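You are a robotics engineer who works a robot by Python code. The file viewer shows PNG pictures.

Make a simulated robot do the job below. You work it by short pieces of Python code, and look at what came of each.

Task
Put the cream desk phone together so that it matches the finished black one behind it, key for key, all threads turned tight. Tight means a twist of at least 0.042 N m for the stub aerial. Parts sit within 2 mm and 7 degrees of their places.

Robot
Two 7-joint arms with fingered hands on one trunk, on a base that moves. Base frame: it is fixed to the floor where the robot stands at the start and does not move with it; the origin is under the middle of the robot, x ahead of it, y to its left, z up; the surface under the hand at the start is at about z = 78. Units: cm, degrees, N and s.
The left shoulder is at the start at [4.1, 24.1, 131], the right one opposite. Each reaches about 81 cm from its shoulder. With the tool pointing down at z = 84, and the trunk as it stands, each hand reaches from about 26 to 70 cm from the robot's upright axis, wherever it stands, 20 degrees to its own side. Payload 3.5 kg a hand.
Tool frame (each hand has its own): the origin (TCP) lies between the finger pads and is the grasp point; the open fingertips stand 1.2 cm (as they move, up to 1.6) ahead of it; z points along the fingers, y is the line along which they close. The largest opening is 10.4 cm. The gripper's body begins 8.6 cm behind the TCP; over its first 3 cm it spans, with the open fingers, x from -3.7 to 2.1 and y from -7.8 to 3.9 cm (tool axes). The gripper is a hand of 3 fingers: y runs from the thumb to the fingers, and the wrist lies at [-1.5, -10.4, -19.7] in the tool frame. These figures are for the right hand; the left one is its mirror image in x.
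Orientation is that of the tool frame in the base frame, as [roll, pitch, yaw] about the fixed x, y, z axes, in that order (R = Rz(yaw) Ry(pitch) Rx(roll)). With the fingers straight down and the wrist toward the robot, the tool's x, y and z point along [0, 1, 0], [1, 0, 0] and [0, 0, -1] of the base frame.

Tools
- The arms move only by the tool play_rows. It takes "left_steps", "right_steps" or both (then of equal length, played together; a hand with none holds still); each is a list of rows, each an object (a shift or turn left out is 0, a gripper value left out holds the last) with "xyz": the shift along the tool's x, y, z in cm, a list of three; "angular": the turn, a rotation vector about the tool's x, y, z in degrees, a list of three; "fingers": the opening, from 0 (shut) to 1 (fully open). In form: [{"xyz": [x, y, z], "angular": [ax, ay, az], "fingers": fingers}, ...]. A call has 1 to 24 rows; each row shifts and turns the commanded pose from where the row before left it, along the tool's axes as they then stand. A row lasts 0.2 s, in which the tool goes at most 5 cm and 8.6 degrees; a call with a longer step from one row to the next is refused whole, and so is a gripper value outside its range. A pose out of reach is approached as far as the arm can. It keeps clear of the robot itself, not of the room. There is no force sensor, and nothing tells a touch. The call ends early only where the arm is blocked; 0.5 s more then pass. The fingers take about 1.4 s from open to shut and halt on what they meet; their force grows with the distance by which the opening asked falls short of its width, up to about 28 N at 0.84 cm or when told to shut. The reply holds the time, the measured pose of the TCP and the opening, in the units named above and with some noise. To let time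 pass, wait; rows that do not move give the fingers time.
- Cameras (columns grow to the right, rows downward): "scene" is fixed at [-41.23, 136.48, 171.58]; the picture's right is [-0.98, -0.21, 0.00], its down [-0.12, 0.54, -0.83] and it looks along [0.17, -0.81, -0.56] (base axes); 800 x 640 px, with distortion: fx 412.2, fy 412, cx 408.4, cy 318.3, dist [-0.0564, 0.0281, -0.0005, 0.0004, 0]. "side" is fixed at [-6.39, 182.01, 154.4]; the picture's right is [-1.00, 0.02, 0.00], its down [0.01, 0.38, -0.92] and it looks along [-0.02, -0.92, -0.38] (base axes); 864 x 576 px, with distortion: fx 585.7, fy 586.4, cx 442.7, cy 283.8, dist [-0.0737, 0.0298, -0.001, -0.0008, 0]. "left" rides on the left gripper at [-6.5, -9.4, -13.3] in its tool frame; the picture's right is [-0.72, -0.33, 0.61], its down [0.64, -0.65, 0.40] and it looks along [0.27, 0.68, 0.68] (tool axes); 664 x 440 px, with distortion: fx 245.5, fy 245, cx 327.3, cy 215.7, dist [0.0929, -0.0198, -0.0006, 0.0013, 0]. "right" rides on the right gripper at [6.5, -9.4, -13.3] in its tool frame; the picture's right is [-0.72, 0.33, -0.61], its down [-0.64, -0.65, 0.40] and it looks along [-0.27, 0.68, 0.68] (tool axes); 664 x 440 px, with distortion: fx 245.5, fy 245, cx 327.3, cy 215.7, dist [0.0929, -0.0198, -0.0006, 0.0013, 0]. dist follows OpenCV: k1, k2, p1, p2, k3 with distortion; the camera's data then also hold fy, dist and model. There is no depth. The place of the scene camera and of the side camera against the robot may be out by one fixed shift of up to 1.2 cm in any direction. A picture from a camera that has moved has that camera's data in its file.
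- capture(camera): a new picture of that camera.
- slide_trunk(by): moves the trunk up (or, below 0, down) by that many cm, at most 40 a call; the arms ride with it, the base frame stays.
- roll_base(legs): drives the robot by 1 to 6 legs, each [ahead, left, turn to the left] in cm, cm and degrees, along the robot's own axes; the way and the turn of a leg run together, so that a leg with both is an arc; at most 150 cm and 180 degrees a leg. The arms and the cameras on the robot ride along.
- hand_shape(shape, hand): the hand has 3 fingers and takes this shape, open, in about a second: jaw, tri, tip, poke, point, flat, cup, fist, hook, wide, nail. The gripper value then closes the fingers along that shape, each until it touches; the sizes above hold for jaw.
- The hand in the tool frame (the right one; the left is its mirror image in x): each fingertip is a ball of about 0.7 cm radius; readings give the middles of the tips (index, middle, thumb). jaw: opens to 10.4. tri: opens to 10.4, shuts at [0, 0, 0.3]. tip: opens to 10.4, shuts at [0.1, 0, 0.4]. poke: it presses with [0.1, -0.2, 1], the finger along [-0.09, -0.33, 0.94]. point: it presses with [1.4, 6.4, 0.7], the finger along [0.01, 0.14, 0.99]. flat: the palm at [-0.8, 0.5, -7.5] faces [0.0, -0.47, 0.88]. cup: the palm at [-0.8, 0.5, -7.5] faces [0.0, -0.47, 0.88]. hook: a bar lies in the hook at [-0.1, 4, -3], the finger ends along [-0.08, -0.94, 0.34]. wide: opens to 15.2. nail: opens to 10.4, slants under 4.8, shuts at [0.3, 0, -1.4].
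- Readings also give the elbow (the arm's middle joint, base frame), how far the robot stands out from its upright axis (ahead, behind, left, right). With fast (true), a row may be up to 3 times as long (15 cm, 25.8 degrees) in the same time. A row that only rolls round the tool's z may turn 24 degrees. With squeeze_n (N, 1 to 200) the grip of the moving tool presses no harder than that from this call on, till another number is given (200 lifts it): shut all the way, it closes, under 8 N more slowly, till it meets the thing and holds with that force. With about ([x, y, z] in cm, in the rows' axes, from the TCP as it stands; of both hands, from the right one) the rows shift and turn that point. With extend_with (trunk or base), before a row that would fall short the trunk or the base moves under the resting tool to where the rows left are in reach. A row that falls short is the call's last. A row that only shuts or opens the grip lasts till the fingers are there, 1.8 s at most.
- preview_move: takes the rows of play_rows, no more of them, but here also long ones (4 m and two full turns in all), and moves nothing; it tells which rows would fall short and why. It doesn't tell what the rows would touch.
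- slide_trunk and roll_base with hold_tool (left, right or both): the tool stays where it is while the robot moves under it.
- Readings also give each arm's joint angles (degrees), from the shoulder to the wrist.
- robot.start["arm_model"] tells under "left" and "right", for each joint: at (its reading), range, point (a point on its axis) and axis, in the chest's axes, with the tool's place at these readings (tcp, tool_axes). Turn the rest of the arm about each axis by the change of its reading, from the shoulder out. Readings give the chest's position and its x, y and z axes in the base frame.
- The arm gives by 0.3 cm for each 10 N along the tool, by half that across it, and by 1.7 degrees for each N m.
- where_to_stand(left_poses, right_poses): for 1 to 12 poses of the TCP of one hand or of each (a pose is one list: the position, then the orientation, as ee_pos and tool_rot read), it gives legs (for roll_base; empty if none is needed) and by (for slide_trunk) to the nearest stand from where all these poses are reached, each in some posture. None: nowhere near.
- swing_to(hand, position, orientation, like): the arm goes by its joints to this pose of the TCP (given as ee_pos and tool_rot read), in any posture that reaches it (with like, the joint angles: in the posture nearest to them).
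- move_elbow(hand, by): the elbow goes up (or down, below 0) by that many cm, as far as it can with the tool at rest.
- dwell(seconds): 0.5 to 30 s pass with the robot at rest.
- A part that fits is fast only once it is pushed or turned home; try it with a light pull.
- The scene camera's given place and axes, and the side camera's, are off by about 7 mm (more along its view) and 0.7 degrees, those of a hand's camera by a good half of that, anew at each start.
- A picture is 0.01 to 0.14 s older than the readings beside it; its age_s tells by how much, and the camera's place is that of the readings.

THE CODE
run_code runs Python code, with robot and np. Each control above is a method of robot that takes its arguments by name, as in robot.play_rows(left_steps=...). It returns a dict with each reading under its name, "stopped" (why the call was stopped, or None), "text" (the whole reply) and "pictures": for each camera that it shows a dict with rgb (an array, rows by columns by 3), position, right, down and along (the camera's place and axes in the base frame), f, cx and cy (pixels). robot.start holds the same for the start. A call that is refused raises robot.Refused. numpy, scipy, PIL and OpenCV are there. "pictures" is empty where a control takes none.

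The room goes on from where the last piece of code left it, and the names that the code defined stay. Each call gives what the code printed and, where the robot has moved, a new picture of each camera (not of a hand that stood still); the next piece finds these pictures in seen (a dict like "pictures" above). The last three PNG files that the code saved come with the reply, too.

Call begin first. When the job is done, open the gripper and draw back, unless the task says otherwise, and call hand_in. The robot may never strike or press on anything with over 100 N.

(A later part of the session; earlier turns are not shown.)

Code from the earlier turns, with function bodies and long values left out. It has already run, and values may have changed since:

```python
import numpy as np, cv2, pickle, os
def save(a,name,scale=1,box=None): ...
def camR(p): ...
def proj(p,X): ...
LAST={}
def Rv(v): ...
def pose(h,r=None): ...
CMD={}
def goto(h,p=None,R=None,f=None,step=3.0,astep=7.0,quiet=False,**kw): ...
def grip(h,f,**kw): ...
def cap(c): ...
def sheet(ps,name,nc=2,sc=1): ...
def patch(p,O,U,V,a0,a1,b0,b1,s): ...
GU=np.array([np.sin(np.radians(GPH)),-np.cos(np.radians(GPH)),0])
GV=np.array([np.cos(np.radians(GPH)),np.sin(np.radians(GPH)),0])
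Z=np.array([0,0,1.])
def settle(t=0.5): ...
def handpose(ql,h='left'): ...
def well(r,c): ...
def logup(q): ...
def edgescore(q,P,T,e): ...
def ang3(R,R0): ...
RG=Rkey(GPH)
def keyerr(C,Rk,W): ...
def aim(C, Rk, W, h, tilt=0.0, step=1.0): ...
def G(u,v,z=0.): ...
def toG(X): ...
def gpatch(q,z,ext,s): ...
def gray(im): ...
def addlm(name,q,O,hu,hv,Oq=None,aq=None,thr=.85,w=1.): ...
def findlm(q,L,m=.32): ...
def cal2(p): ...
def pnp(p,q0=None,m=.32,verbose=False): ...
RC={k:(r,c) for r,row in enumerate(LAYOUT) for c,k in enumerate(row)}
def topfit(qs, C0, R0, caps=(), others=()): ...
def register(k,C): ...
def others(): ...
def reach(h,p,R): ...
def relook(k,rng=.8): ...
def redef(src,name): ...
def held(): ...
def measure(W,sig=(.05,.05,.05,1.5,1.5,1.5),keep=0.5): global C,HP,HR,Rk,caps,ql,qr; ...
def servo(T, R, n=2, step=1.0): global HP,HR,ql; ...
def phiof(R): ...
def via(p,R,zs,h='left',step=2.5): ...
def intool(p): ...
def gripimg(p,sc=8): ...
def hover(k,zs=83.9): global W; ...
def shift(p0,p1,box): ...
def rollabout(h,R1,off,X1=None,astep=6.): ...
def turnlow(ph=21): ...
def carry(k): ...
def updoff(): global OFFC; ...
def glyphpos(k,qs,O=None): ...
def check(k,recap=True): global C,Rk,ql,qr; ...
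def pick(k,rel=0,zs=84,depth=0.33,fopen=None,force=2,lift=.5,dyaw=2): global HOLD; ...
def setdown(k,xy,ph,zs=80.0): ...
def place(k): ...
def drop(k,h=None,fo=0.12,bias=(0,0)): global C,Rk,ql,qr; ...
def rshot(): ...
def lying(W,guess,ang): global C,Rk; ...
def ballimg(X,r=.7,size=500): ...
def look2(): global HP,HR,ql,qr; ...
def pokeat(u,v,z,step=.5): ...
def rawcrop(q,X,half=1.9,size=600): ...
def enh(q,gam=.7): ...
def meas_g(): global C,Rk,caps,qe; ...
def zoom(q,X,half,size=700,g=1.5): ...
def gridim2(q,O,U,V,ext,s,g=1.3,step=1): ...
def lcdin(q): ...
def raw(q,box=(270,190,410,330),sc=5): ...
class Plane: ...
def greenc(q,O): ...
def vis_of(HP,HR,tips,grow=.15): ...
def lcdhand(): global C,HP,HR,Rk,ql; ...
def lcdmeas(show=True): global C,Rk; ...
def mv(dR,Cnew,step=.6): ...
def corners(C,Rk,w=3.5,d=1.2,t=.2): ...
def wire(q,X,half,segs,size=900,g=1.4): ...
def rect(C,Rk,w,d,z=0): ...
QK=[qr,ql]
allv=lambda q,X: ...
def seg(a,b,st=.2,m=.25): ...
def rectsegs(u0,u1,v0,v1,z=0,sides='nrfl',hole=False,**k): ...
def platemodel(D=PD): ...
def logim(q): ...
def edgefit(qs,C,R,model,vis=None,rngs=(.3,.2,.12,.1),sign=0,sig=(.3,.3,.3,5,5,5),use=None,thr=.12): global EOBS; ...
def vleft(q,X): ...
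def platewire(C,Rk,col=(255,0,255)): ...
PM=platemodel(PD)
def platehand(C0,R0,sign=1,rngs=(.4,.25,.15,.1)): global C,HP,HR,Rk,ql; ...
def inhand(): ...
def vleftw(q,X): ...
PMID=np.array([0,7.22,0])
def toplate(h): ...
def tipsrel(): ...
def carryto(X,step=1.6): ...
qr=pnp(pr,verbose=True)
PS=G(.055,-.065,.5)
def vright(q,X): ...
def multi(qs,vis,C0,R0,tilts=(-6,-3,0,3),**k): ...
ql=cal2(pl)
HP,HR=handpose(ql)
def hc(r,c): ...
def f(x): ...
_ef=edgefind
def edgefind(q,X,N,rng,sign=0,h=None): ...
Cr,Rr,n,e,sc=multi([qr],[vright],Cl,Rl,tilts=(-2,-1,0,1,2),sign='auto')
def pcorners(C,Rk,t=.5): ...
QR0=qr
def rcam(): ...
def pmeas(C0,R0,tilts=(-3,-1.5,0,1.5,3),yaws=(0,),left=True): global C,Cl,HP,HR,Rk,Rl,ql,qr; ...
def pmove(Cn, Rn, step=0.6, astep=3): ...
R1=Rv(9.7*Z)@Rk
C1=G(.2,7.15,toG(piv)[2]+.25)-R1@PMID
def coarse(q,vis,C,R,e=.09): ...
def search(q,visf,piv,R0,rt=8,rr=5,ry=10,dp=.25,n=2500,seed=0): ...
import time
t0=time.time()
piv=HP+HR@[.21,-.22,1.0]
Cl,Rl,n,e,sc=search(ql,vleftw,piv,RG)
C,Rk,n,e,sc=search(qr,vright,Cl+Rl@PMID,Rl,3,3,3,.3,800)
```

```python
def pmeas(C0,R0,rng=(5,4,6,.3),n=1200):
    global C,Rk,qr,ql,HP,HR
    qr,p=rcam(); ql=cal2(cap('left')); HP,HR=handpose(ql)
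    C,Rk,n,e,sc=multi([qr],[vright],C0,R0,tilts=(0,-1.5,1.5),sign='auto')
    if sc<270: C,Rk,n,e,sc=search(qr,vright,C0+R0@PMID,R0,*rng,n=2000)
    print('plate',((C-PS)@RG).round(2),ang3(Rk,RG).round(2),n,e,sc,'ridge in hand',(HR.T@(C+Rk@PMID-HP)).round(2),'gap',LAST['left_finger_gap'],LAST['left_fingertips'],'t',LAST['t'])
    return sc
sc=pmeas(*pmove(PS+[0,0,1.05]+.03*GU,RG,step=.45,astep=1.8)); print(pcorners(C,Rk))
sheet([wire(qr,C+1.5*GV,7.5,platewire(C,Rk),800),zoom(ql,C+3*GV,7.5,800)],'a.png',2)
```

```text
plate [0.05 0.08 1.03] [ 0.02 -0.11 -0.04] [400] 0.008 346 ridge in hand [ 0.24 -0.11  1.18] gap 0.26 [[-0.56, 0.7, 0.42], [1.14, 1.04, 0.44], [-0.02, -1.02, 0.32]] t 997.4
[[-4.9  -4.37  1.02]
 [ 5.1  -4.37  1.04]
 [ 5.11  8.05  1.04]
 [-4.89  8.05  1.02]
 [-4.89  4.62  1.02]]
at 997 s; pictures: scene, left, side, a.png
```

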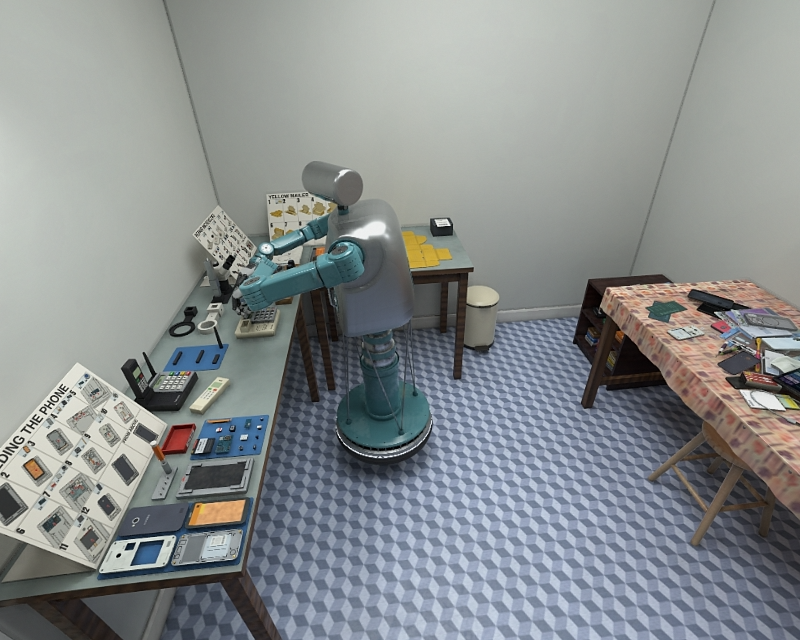

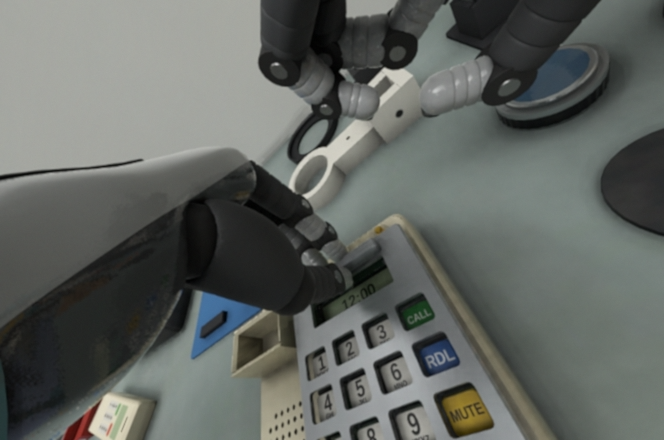

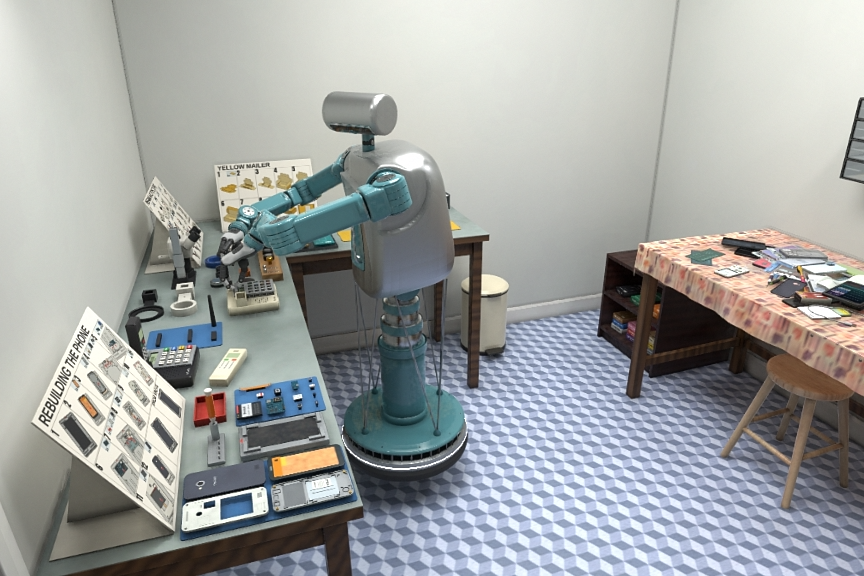

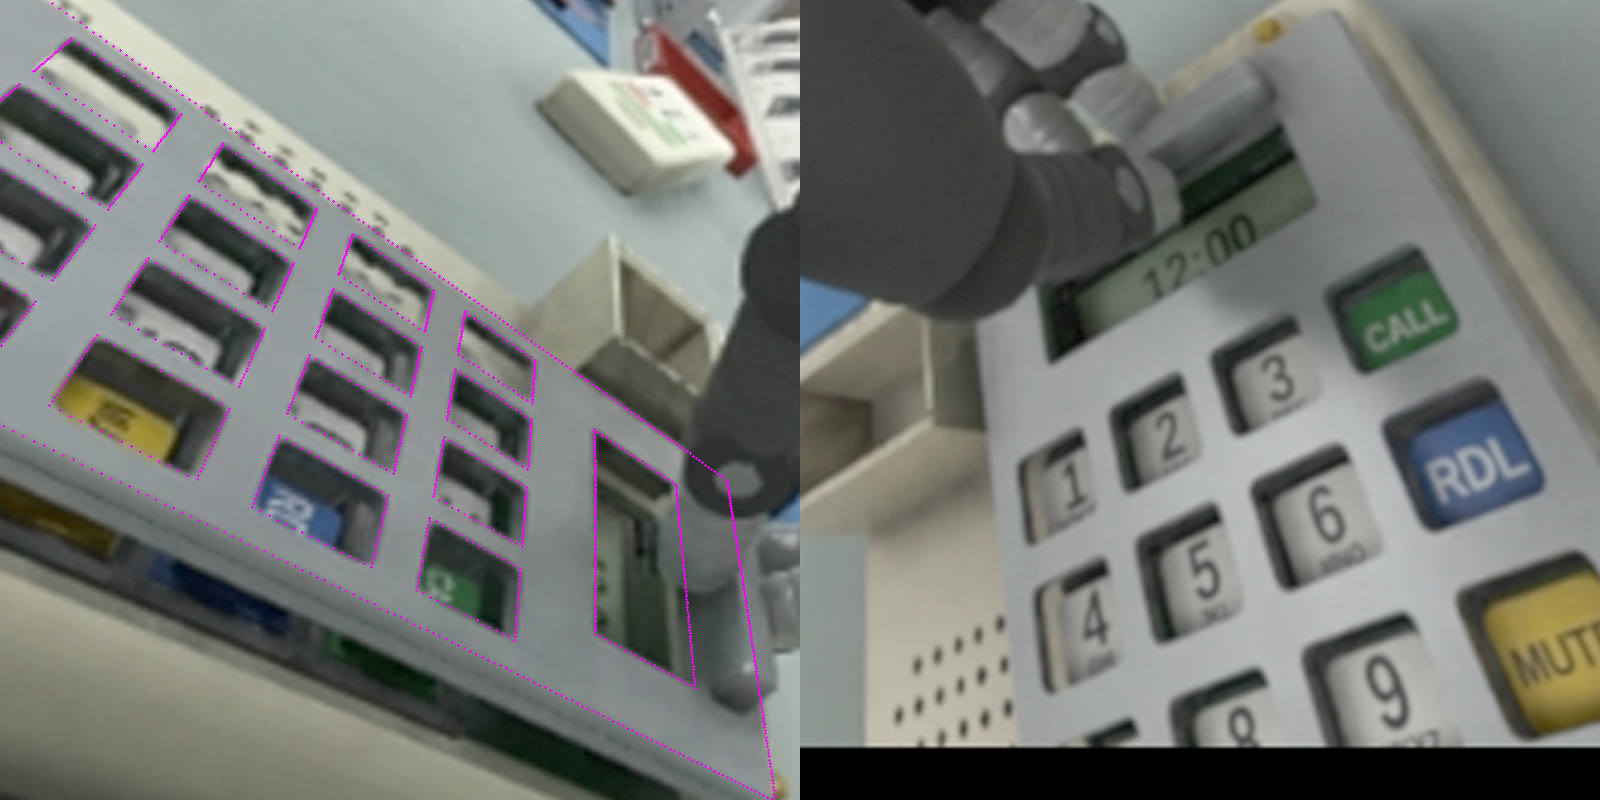

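```python
pl=cap('left'); q2=pnp(pl,verbose=True)
Cl,Rl,n,e,sc=multi([q2],[vleftw],C,Rk,tilts=(0,),sign='auto'); print('left',((Cl-PS)@RG).round(3),ang3(Rl,RG).round(2),n,e,sc)
q3=pnp(cap('right'),verbose=True); print(q3['position']-QR0['position'],ang3(camR(q3),camR(QR0)))
# drift of the right camera on the fixed background
a=gray(QR0['rgb']).astype(np.float32); b=gray(qr['rgb']).astype(np.float32)
for box in [(180,270,260,320),(280,330,390,420),(190,100,240,140),(0,215,120,290)]:
    x0,y0,x1,y1=box; print(cv2.phaseCorrelate(a[y0:y1,x0:x1],b[y0:y1,x0:x1],cv2.createHanningWindow((x1-x0,y1-y0),cv2.CV_32F)))
C2,R2,n,e=edgefit([qr,q2],C,Rk,PM,vis=[vright,vleftw],sign='auto',rngs=(.15,.1)); print('both',((C2-PS)@RG).round(3),ang3(R2,RG).round(2),n,e)
```

```text
few landmarks left ['kRDL']
left [0.119 0.15  0.981] [ 0.11 -0.44  0.09] [186] 0.01 170
few landmarks right ['c1', 'c2']
[-0.008  0.069  0.094] [-0.034  0.024 -0.002]
((-0.04218497276405486, 0.010722497646888485), 0.9201128313541412)
((-0.13590667008673307, 0.15156659346430246), 0.9529153537750245)
((0.048283880757839626, -0.09614168585151361), 1.0173578960895537)
((-0.15798750258117877, 0.49186613308155813), 0.7069268805185954)
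both [0.13 0.08 1.07] [-0.05 -0.22  0.04] [403, 181] 0.012
at 997 s; pictures: none, as the robot has not moved
```

```python
def keyoffs(q,Cp,Rp,ztop,ref=None,keys=None):
    # offsets (u,v) of the key faces from the middles of their holes; ztop: key tops relative to the plate's top
    ref=ref or QK[1]; out={}; s=50
    for k in keys or RC:
        r,c=RC[k]; Hc=Cp+Rp@hc(r,c); O=Hc+Rp[:,2]*ztop
        uv=proj(q,O); 
        if not(5<uv[0]<655 and 5<uv[1]<430) or (q['cam']=='left' and uv[0]<300): continue
        t=gray(patch(ref,well(r,c)+[0,0,1.],GU,GV,-.62,.62,-.44,.48,s)[0]).astype(np.float32)
        A,B=np.meshgrid(np.arange(t.shape[1])/s-.61,.47-np.arange(t.shape[0])/s); X=O+A[...,None]*Rp[:,0]+B[...,None]*Rp[:,1]
        d=q['position']-X; Y=(X+d*(-ztop/(d@Rp[:,2]))[...,None]-Hc)@Rp
        m=((np.abs(Y[...,0])<.72)&(np.abs(Y[...,1])<.53)).astype(np.float32) if ztop<0 else np.ones_like(t)
        if m.mean()<.5: continue
        im=gray(patch(q,O,Rp[:,0],Rp[:,1],-.92,.92,-.74,.78,s)[0]).astype(np.float32)
        r_=np.nan_to_num(cv2.matchTemplate(im,t,cv2.TM_CCOEFF_NORMED,mask=m)); _,mx,_,(x,y)=cv2.minMaxLoc(r_)
        out[k]=(round((x-15)/s,2),round((15-y)/s,2),round(mx,2))
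    return out
o=keyoffs(q2,Cl,Rl,-(toG(C)[2]-1.0)); print(o); print(np.median([v[:2] for v in o.values() if v[2]>.8],0))
```

```text
{'1': (-0.1, -0.06, 0.79), '2': (-0.06, -0.08, 0.74), '3': (-0.04, -0.08, 0.8), 'CALL': (-0.04, -0.08, 0.98), '4': (-0.1, -0.08, 0.81), '5': (-0.06, -0.08, 0.79), '6': (-0.04, -0.08, 0.82), 'RDL': (-0.04, -0.08, 0.95), '9': (-0.04, -0.08, 0.63), 'MUTE': (-0.02, -0.08, 0.7)}
[-0.04 -0.08]
at 997 s; pictures: none, as the robot has not moved
```

```python
P0,R0=CMD['left']
goto('left',P0-.05*GU-.08*GV+[0,0,-.15],R0,quiet=True)
sc=pmeas(C-.05*GU-.08*GV+[0,0,-.15],Rk)
e=(C-PS)@RG; ea=ang3(Rk,RG)
if np.abs(e[:2]).max()<.06 and np.abs(ea).max()<.5:
    goto('left',CMD['left'][0]-.5*(e[0]*GU+e[1]*GV)+[0,0,-.42],step=.14,quiet=True); sc=pmeas(C+[0,0,-.42],Rk)
print(pcorners(C,Rk))
sheet([wire(qr,C+1.5*GV,7.5,platewire(C,Rk),800),zoom(ql,C+3*GV,7.5,800)],'a.png',2)
```

```text
plate [-0.03  0.01  0.95] [ 0.08 -0.11 -0.07] [411] 0.008 338 ridge in hand [ 0.24 -0.06  1.1 ] gap 0.27 [[-0.56, 0.7, 0.42], [1.14, 1.04, 0.44], [-0.02, -1.02, 0.32]] t 997.9
plate [ 0.01 -0.01  0.74] [-0.82 -0.36  0.24] [419] 0.009 336 ridge in hand [ 0.26 -0.1   1.05] gap 0.37 [[-0.75, 0.58, 0.41], [1.2, 0.9, 0.38], [-0.02, -1.02, 0.32]] t 998.8
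[[-4.91 -4.49  0.77]
 [ 5.09 -4.45  0.84]
 [ 5.03  7.97  0.66]
 [-4.97  7.93  0.6 ]
 [-4.95  4.5   0.65]]
at 999 s; pictures: scene, left, side, a.png
```

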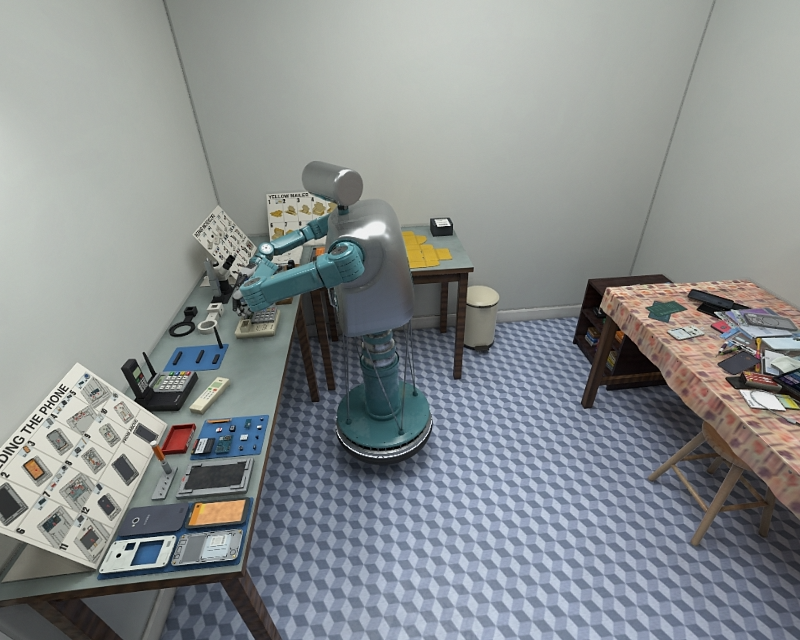

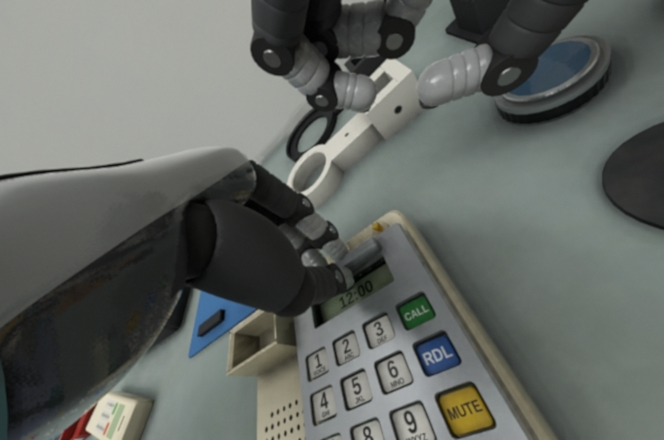

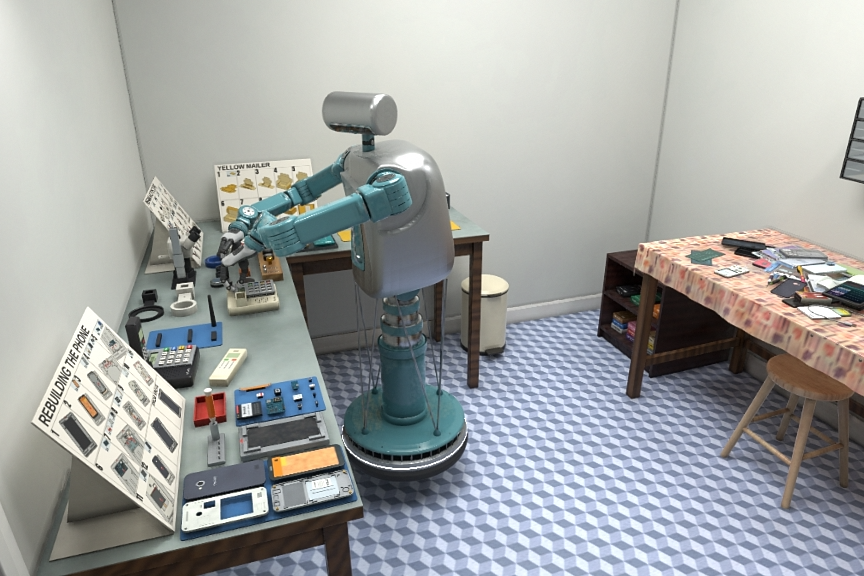

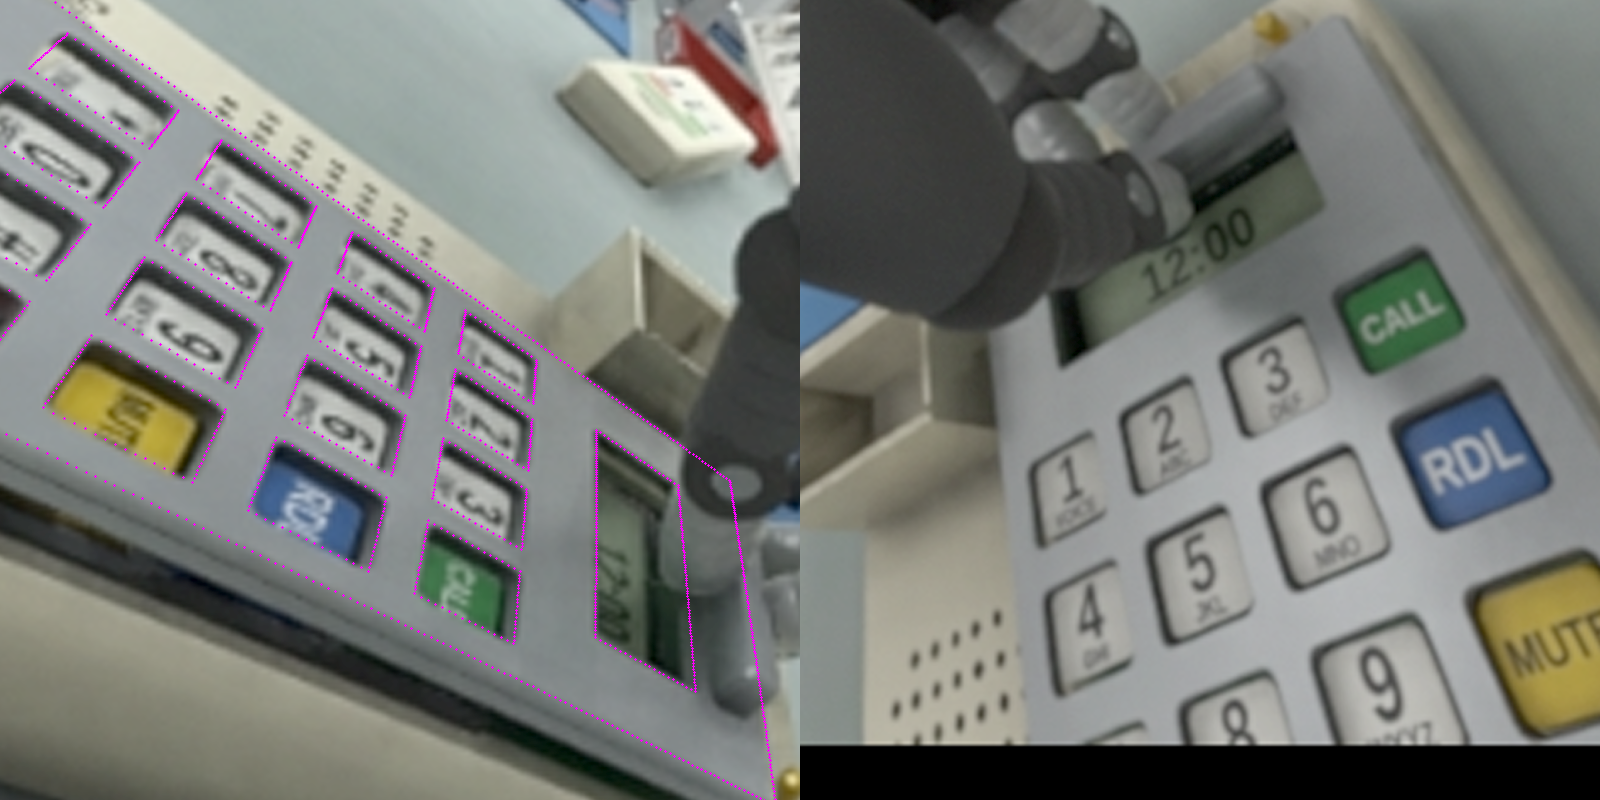

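```python
goto('left',CMD['left'][0]+[0,0,-.15],quiet=True); sc=pmeas(C+[0,0,-.08],Rk); print(pcorners(C,Rk))
q2=pnp(cap('left'),verbose=True)
Cl,Rl,n,e,sc=multi([q2],[vleftw],C,Rk,tilts=(0,),sign='auto'); print('left',((Cl-PS)@RG).round(3),ang3(Rl,RG).round(2),n,e,sc)
save(gridim2(q2,Cl,Rl[:,0],Rl[:,1],(-5.5,5.5,-3,8.5),90,g=1.5),'a.png')
```

```text
plate [ 0.05 -0.01  0.74] [-2.12 -0.55  0.1 ] [411] 0.009 331 ridge in hand [ 0.19 -0.1   1.04] gap 0.37 [[-0.74, 0.65, 0.45], [1.2, 0.9, 0.38], [-0.02, -1.02, 0.32]] t 999.3
[[-4.89 -4.49  0.85]
 [ 5.11 -4.47  0.95]
 [ 5.09  7.94  0.49]
 [-4.91  7.92  0.4 ]
 [-4.9   4.49  0.52]]
left [-0.116  0.055 -0.035  0.091 -0.03   0.151] {'k5': 0.1, 'k1': 0.27, 'k2': 0.1, 'k4': 0.12, 'k6': 0.55, 'k3': 0.68, 'kRDL': 0.24, 'kCALL': 0.15}
left [ 0.033 -0.005  0.631] [-1.74 -0.71  0.35] [188] 0.008 164
at 999 s; pictures: scene, side, a.png
```

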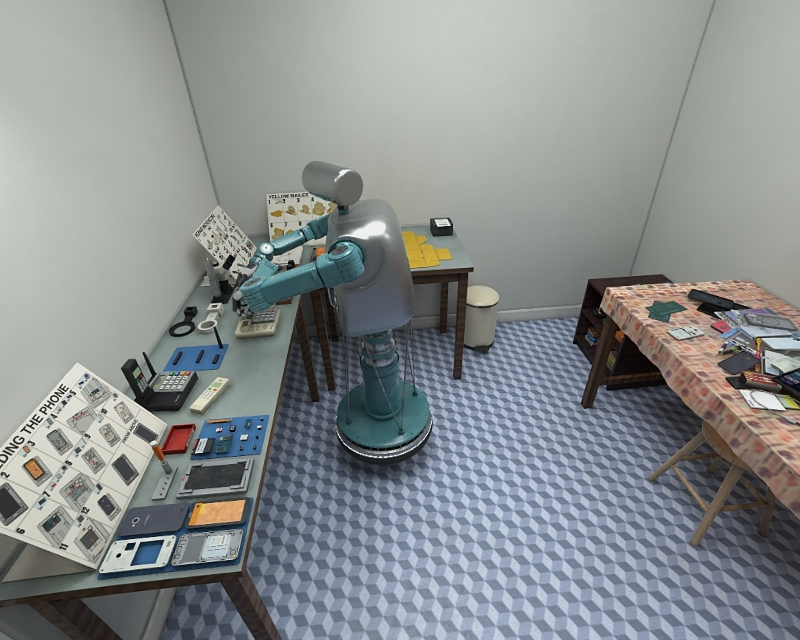

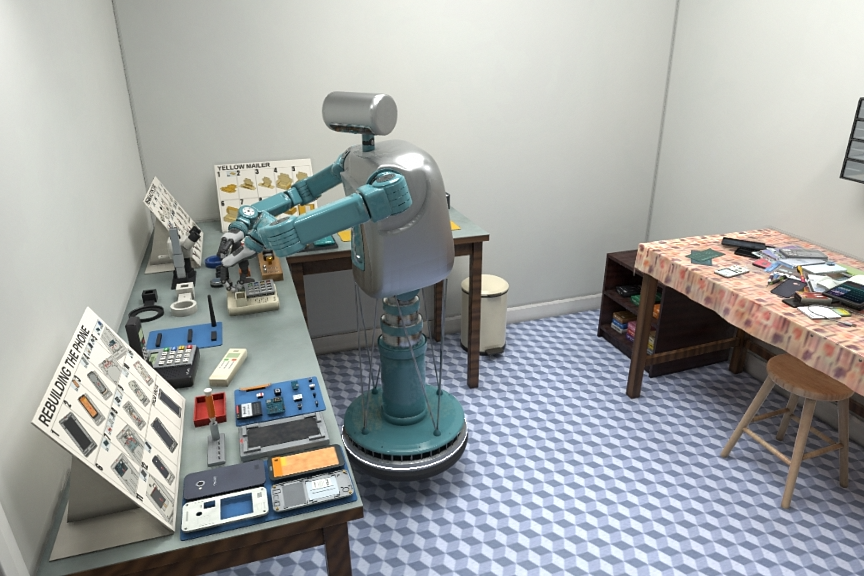

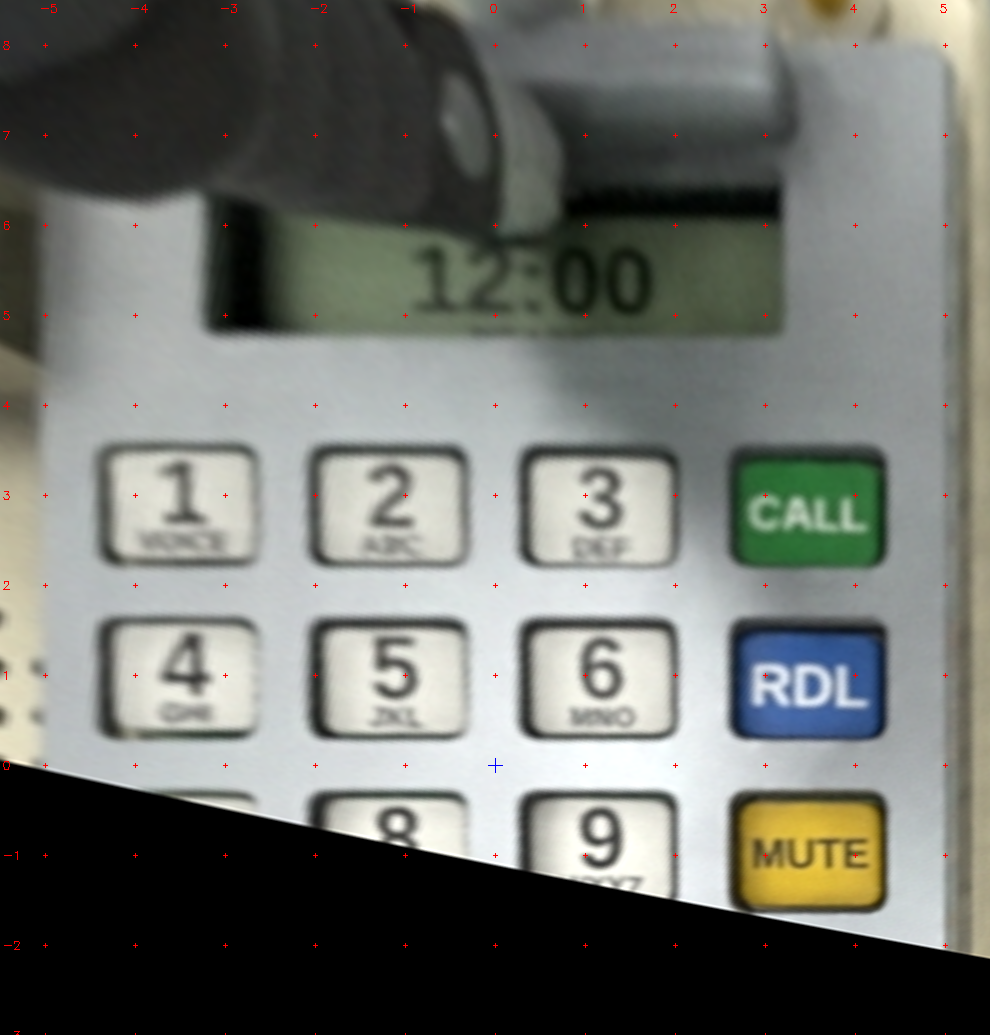

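```python
PW=CMD['left'][0].copy()
for du,dv in [(-.06,-.07),(-.13,0),(-.06,.07),(.03,0),(-.05,0)]:
    goto('left',PW+du*GU+dv*GV,quiet=True); sc=pmeas(C,Rk)
    if (C-PS)[2]<.6: break
print(pcorners(C,Rk))
sheet([wire(qr,C+1.5*GV,7.5,platewire(C,Rk),800),zoom(ql,C+3*GV,7.5,800)],'a.png',2)
```

```text
plate [ 0.17 -0.08  0.64] [-0.66 -1.02 -0.55] [397] 0.011 268 ridge in hand [-0.03 -0.13  0.95] gap 0.39 [[-0.74, 0.65, 0.45], [1.2, 0.9, 0.38], [-0.02, -1.02, 0.32]] t 999.7
plate [ 0.07 -0.06  0.6 ] [-0.87 -0.87 -0.03] [399] 0.011 257 ridge in hand [ 0.02 -0.14  1.  ] gap 0.39 [[-0.74, 0.65, 0.45], [1.2, 0.9, 0.38], [-0.02, -1.02, 0.32]] t 1000.2
plate [0.05 0.02 0.48] [-0.31 -1.13 -0.14] [387] 0.014 261 ridge in hand [ 0.11 -0.13  1.04] gap 0.39 [[-0.67, 0.57, 0.35], [1.2, 0.9, 0.38], [-0.02, -1.02, 0.32]] t 1000.6
[[-4.89 -4.42  0.4 ]
 [ 5.11 -4.45  0.6 ]
 [ 5.14  7.97  0.53]
 [-4.86  8.    0.33]
 [-4.87  4.57  0.35]]
at 1001 s; pictures: scene, side, a.png
```

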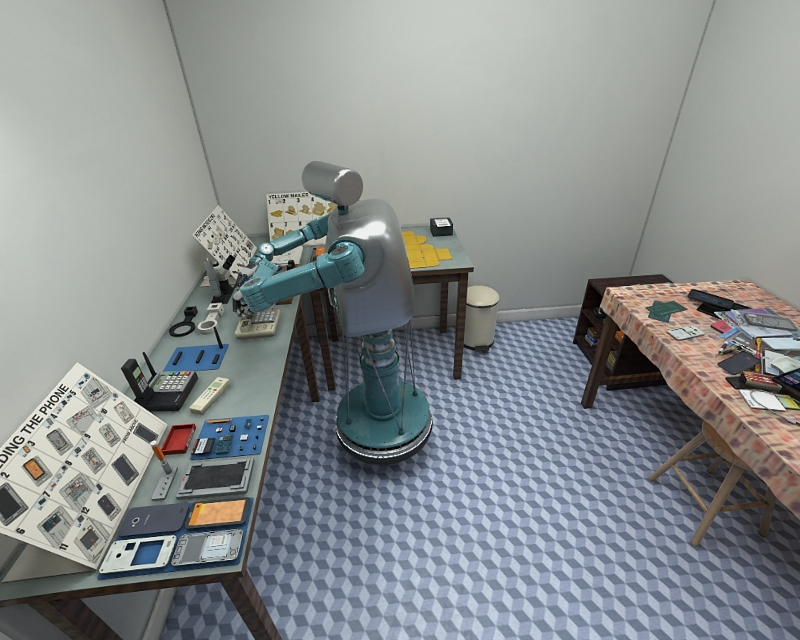

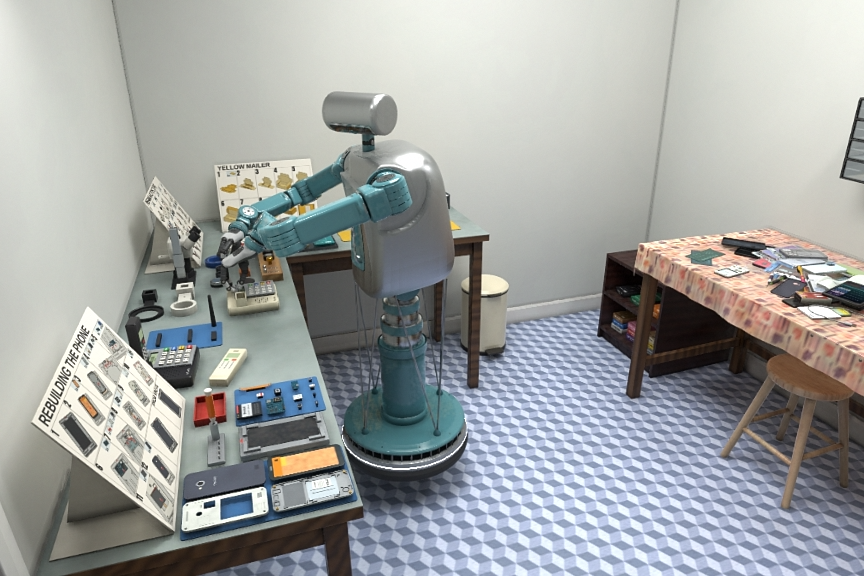

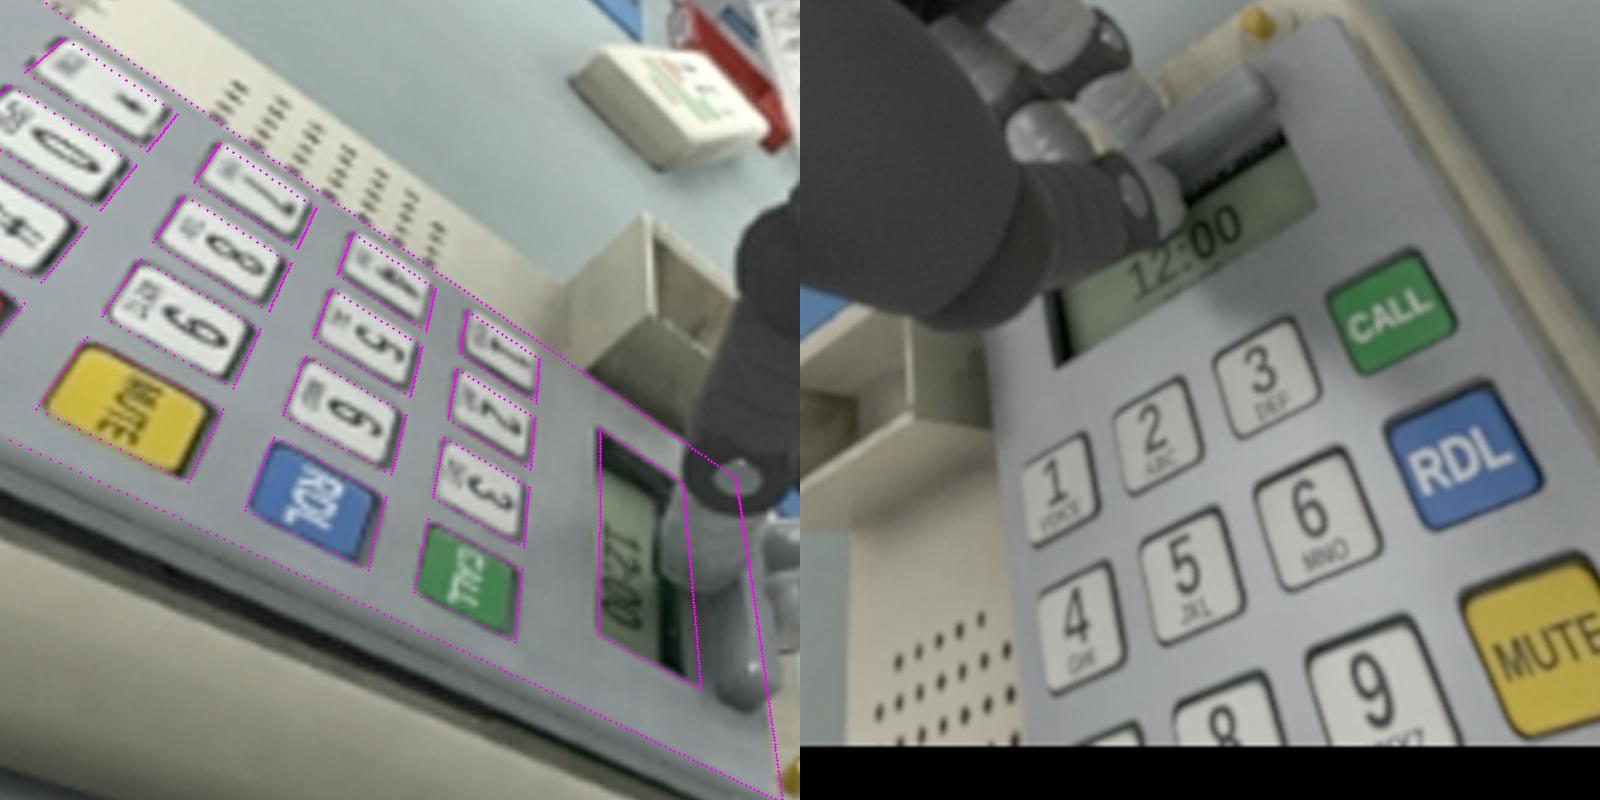

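```python
def pmeas(C0,R0):
    global C,Rk,qr,ql,HP,HR
    qr,p=rcam(); ql=cal2(cap('left')); HP,HR=handpose(ql)
    z=toG(C0)[2]; use=['ol','or','on','wn','wl','wr','hn','hf','hr'] if z<1.05 else None
    best=None
    for dz in (0,-.1,.1):
        r=multi([qr],[vright],C0+[0,0,dz],R0,tilts=(0,-1,1),sign='auto',use=use,rngs=(.2,.12,.1))
        if best is None or r[4]>best[4]: best=r
    C,Rk,n,e,sc=best
    print('plate',((C-PS)@RG).round(2),ang3(Rk,RG).round(2),n,e,sc,'ridge in hand',(HR.T@(C+Rk@PMID-HP)).round(2),'hand z',toG(HP)[2].round(2),'gap',LAST['left_finger_gap'],'t',LAST['t'])
    return sc
for i in range(2):
    goto('left',CMD['left'][0]+[0,0,-.2],step=.1,quiet=True); sc=pmeas(C+[0,0,-.18],Rk)
print(pcorners(C,Rk))
sheet([wire(qr,C+1.5*GV,7.5,platewire(C,Rk),800),zoom(ql,C+3*GV,7.5,800)],'a.png',2)
```

```text
plate [0.02 0.03 0.25] [-0.74 -0.77 -0.07] [350] 0.01 261 ridge in hand [ 0.16 -0.08  1.14] hand z 1.8 gap 0.39 t 1001.3
plate [0.   0.1  0.19] [-1.23 -0.08 -0.18] [353] 0.009 284 ridge in hand [ 0.18 -0.07  1.09] hand z 1.62 gap 0.39 t 1001.9
[[-4.96 -4.35  0.28]
 [ 5.04 -4.38  0.29]
 [ 5.08  8.04  0.02]
 [-4.92  8.07  0.01]
 [-4.93  4.64  0.08]]
at 1002 s; pictures: scene, left, side, a.png
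```

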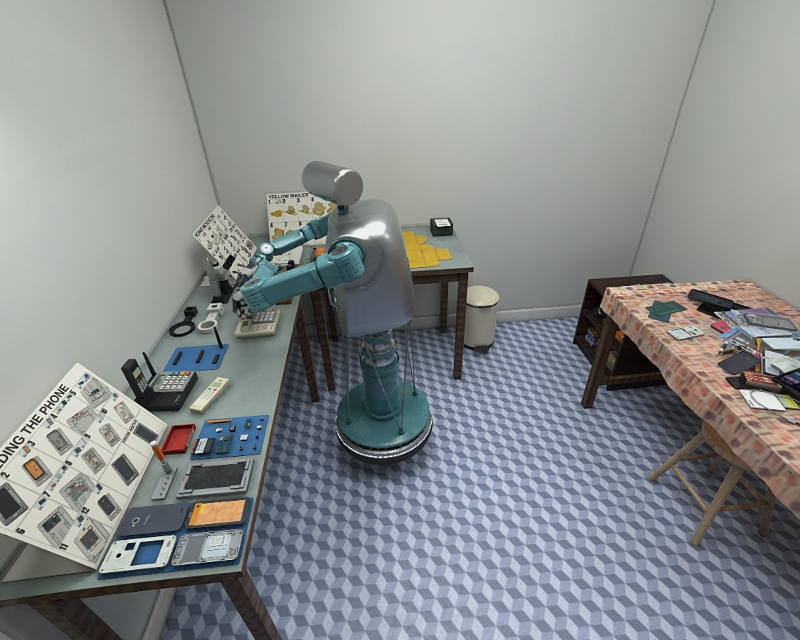

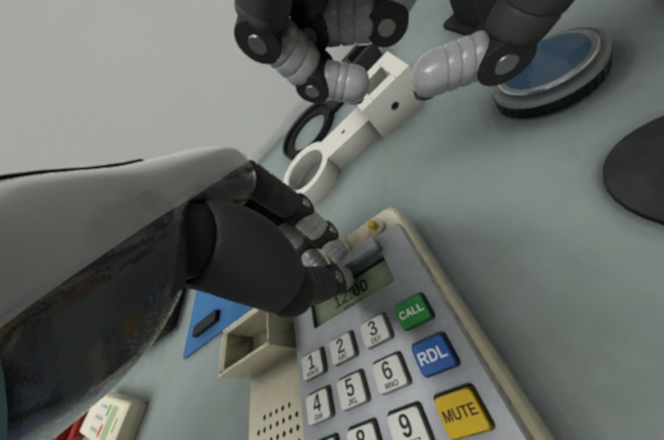

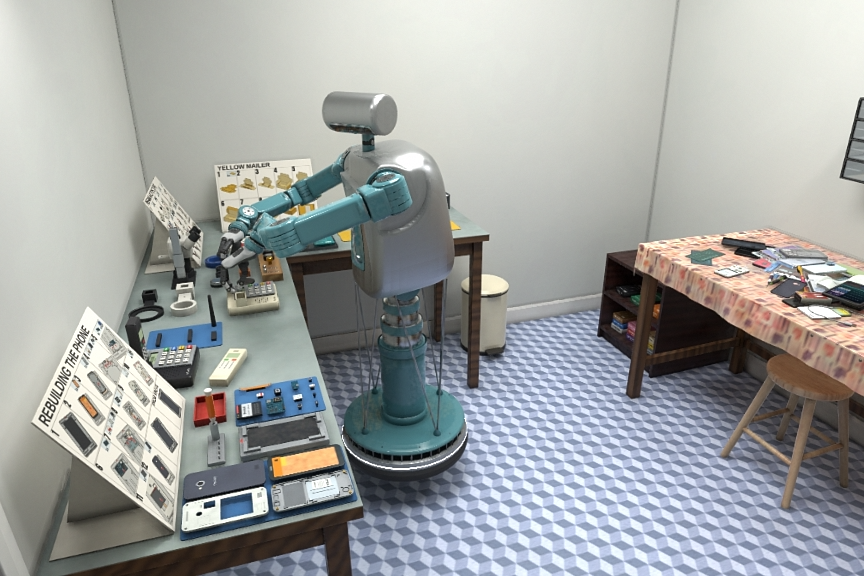

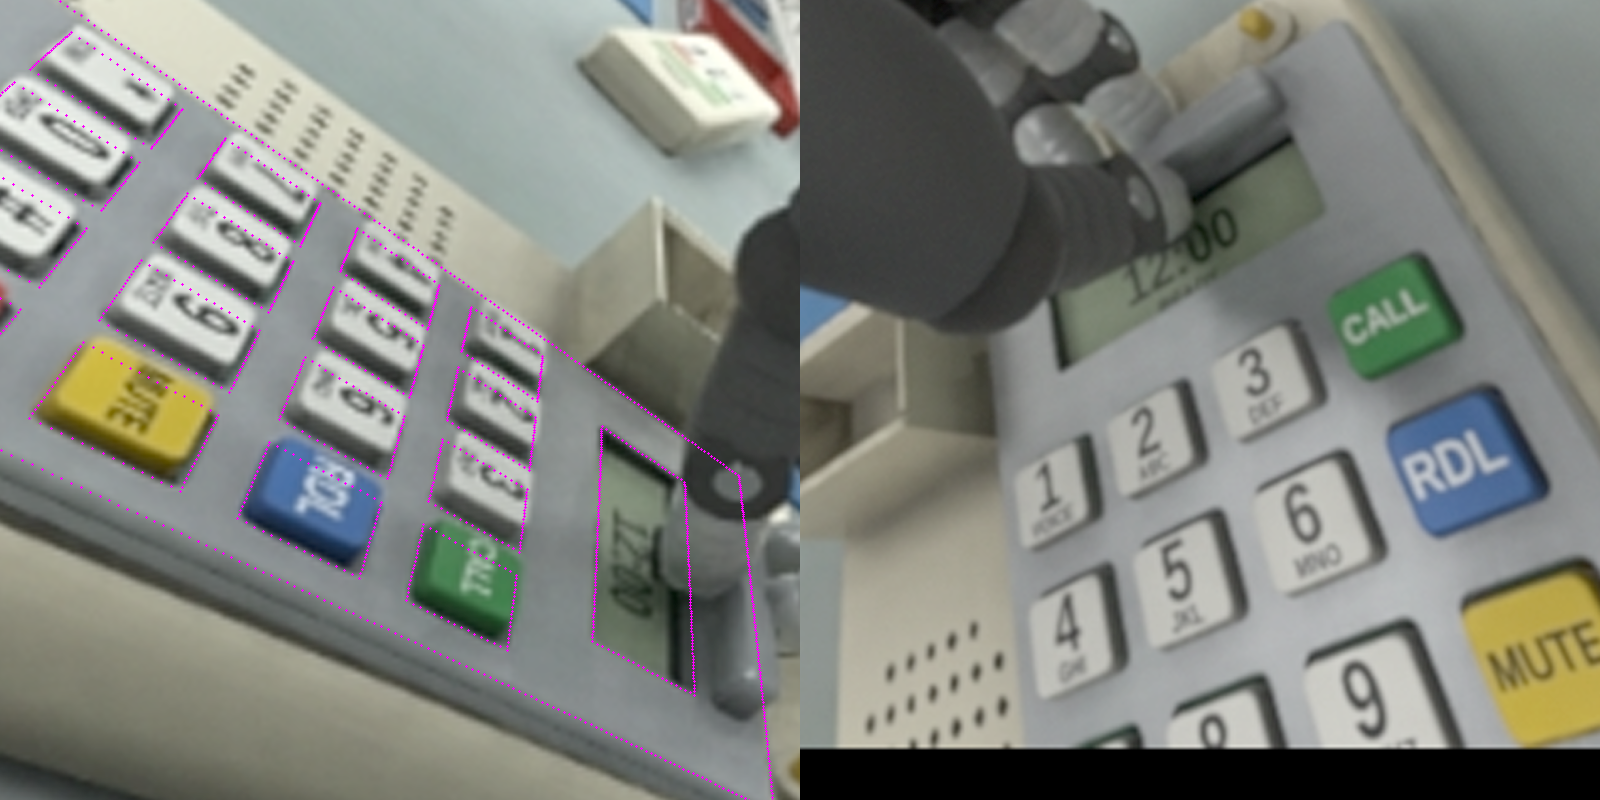

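```python
goto('left',CMD['left'][0]-.11*GV,quiet=True); sc=pmeas(C-.1*GV,Rk); print(pcorners(C,Rk))
grip('left',.13); settle(); sc=pmeas(PS+[0,0,.05],RG); print(pcorners(C,Rk))
sheet([wire(qr,C+1.5*GV,7.5,platewire(C,Rk),800),zoom(ql,C+3*GV,7.5,800)],'a.png',2)
```

```text
plate [-0.04 -0.03  0.09] [-0.69  0.11 -0.09] [327] 0.01 246 ridge in hand [ 0.23 -0.07  1.11] hand z 1.61 gap 0.39 t 1002.4
[[-4.99 -4.48  0.16]
 [ 5.01 -4.5   0.14]
 [ 5.03  7.92 -0.01]
 [-4.97  7.94  0.01]
 [-4.97  4.51  0.05]]
plate [-0.02 -0.03 -0.02] [ 0.26 -0.01 -0.27] [305] 0.011 217 ridge in hand [ 0.2  -0.07  1.09] hand z 1.6 gap 1.31 t 1004.1
[[-4.98 -4.46 -0.04]
 [ 5.02 -4.51 -0.04]
 [ 5.07  7.91  0.01]
 [-4.93  7.96  0.01]
 [-4.94  4.53 -0.  ]]
at 1004 s; pictures: scene, left, side, a.png
```

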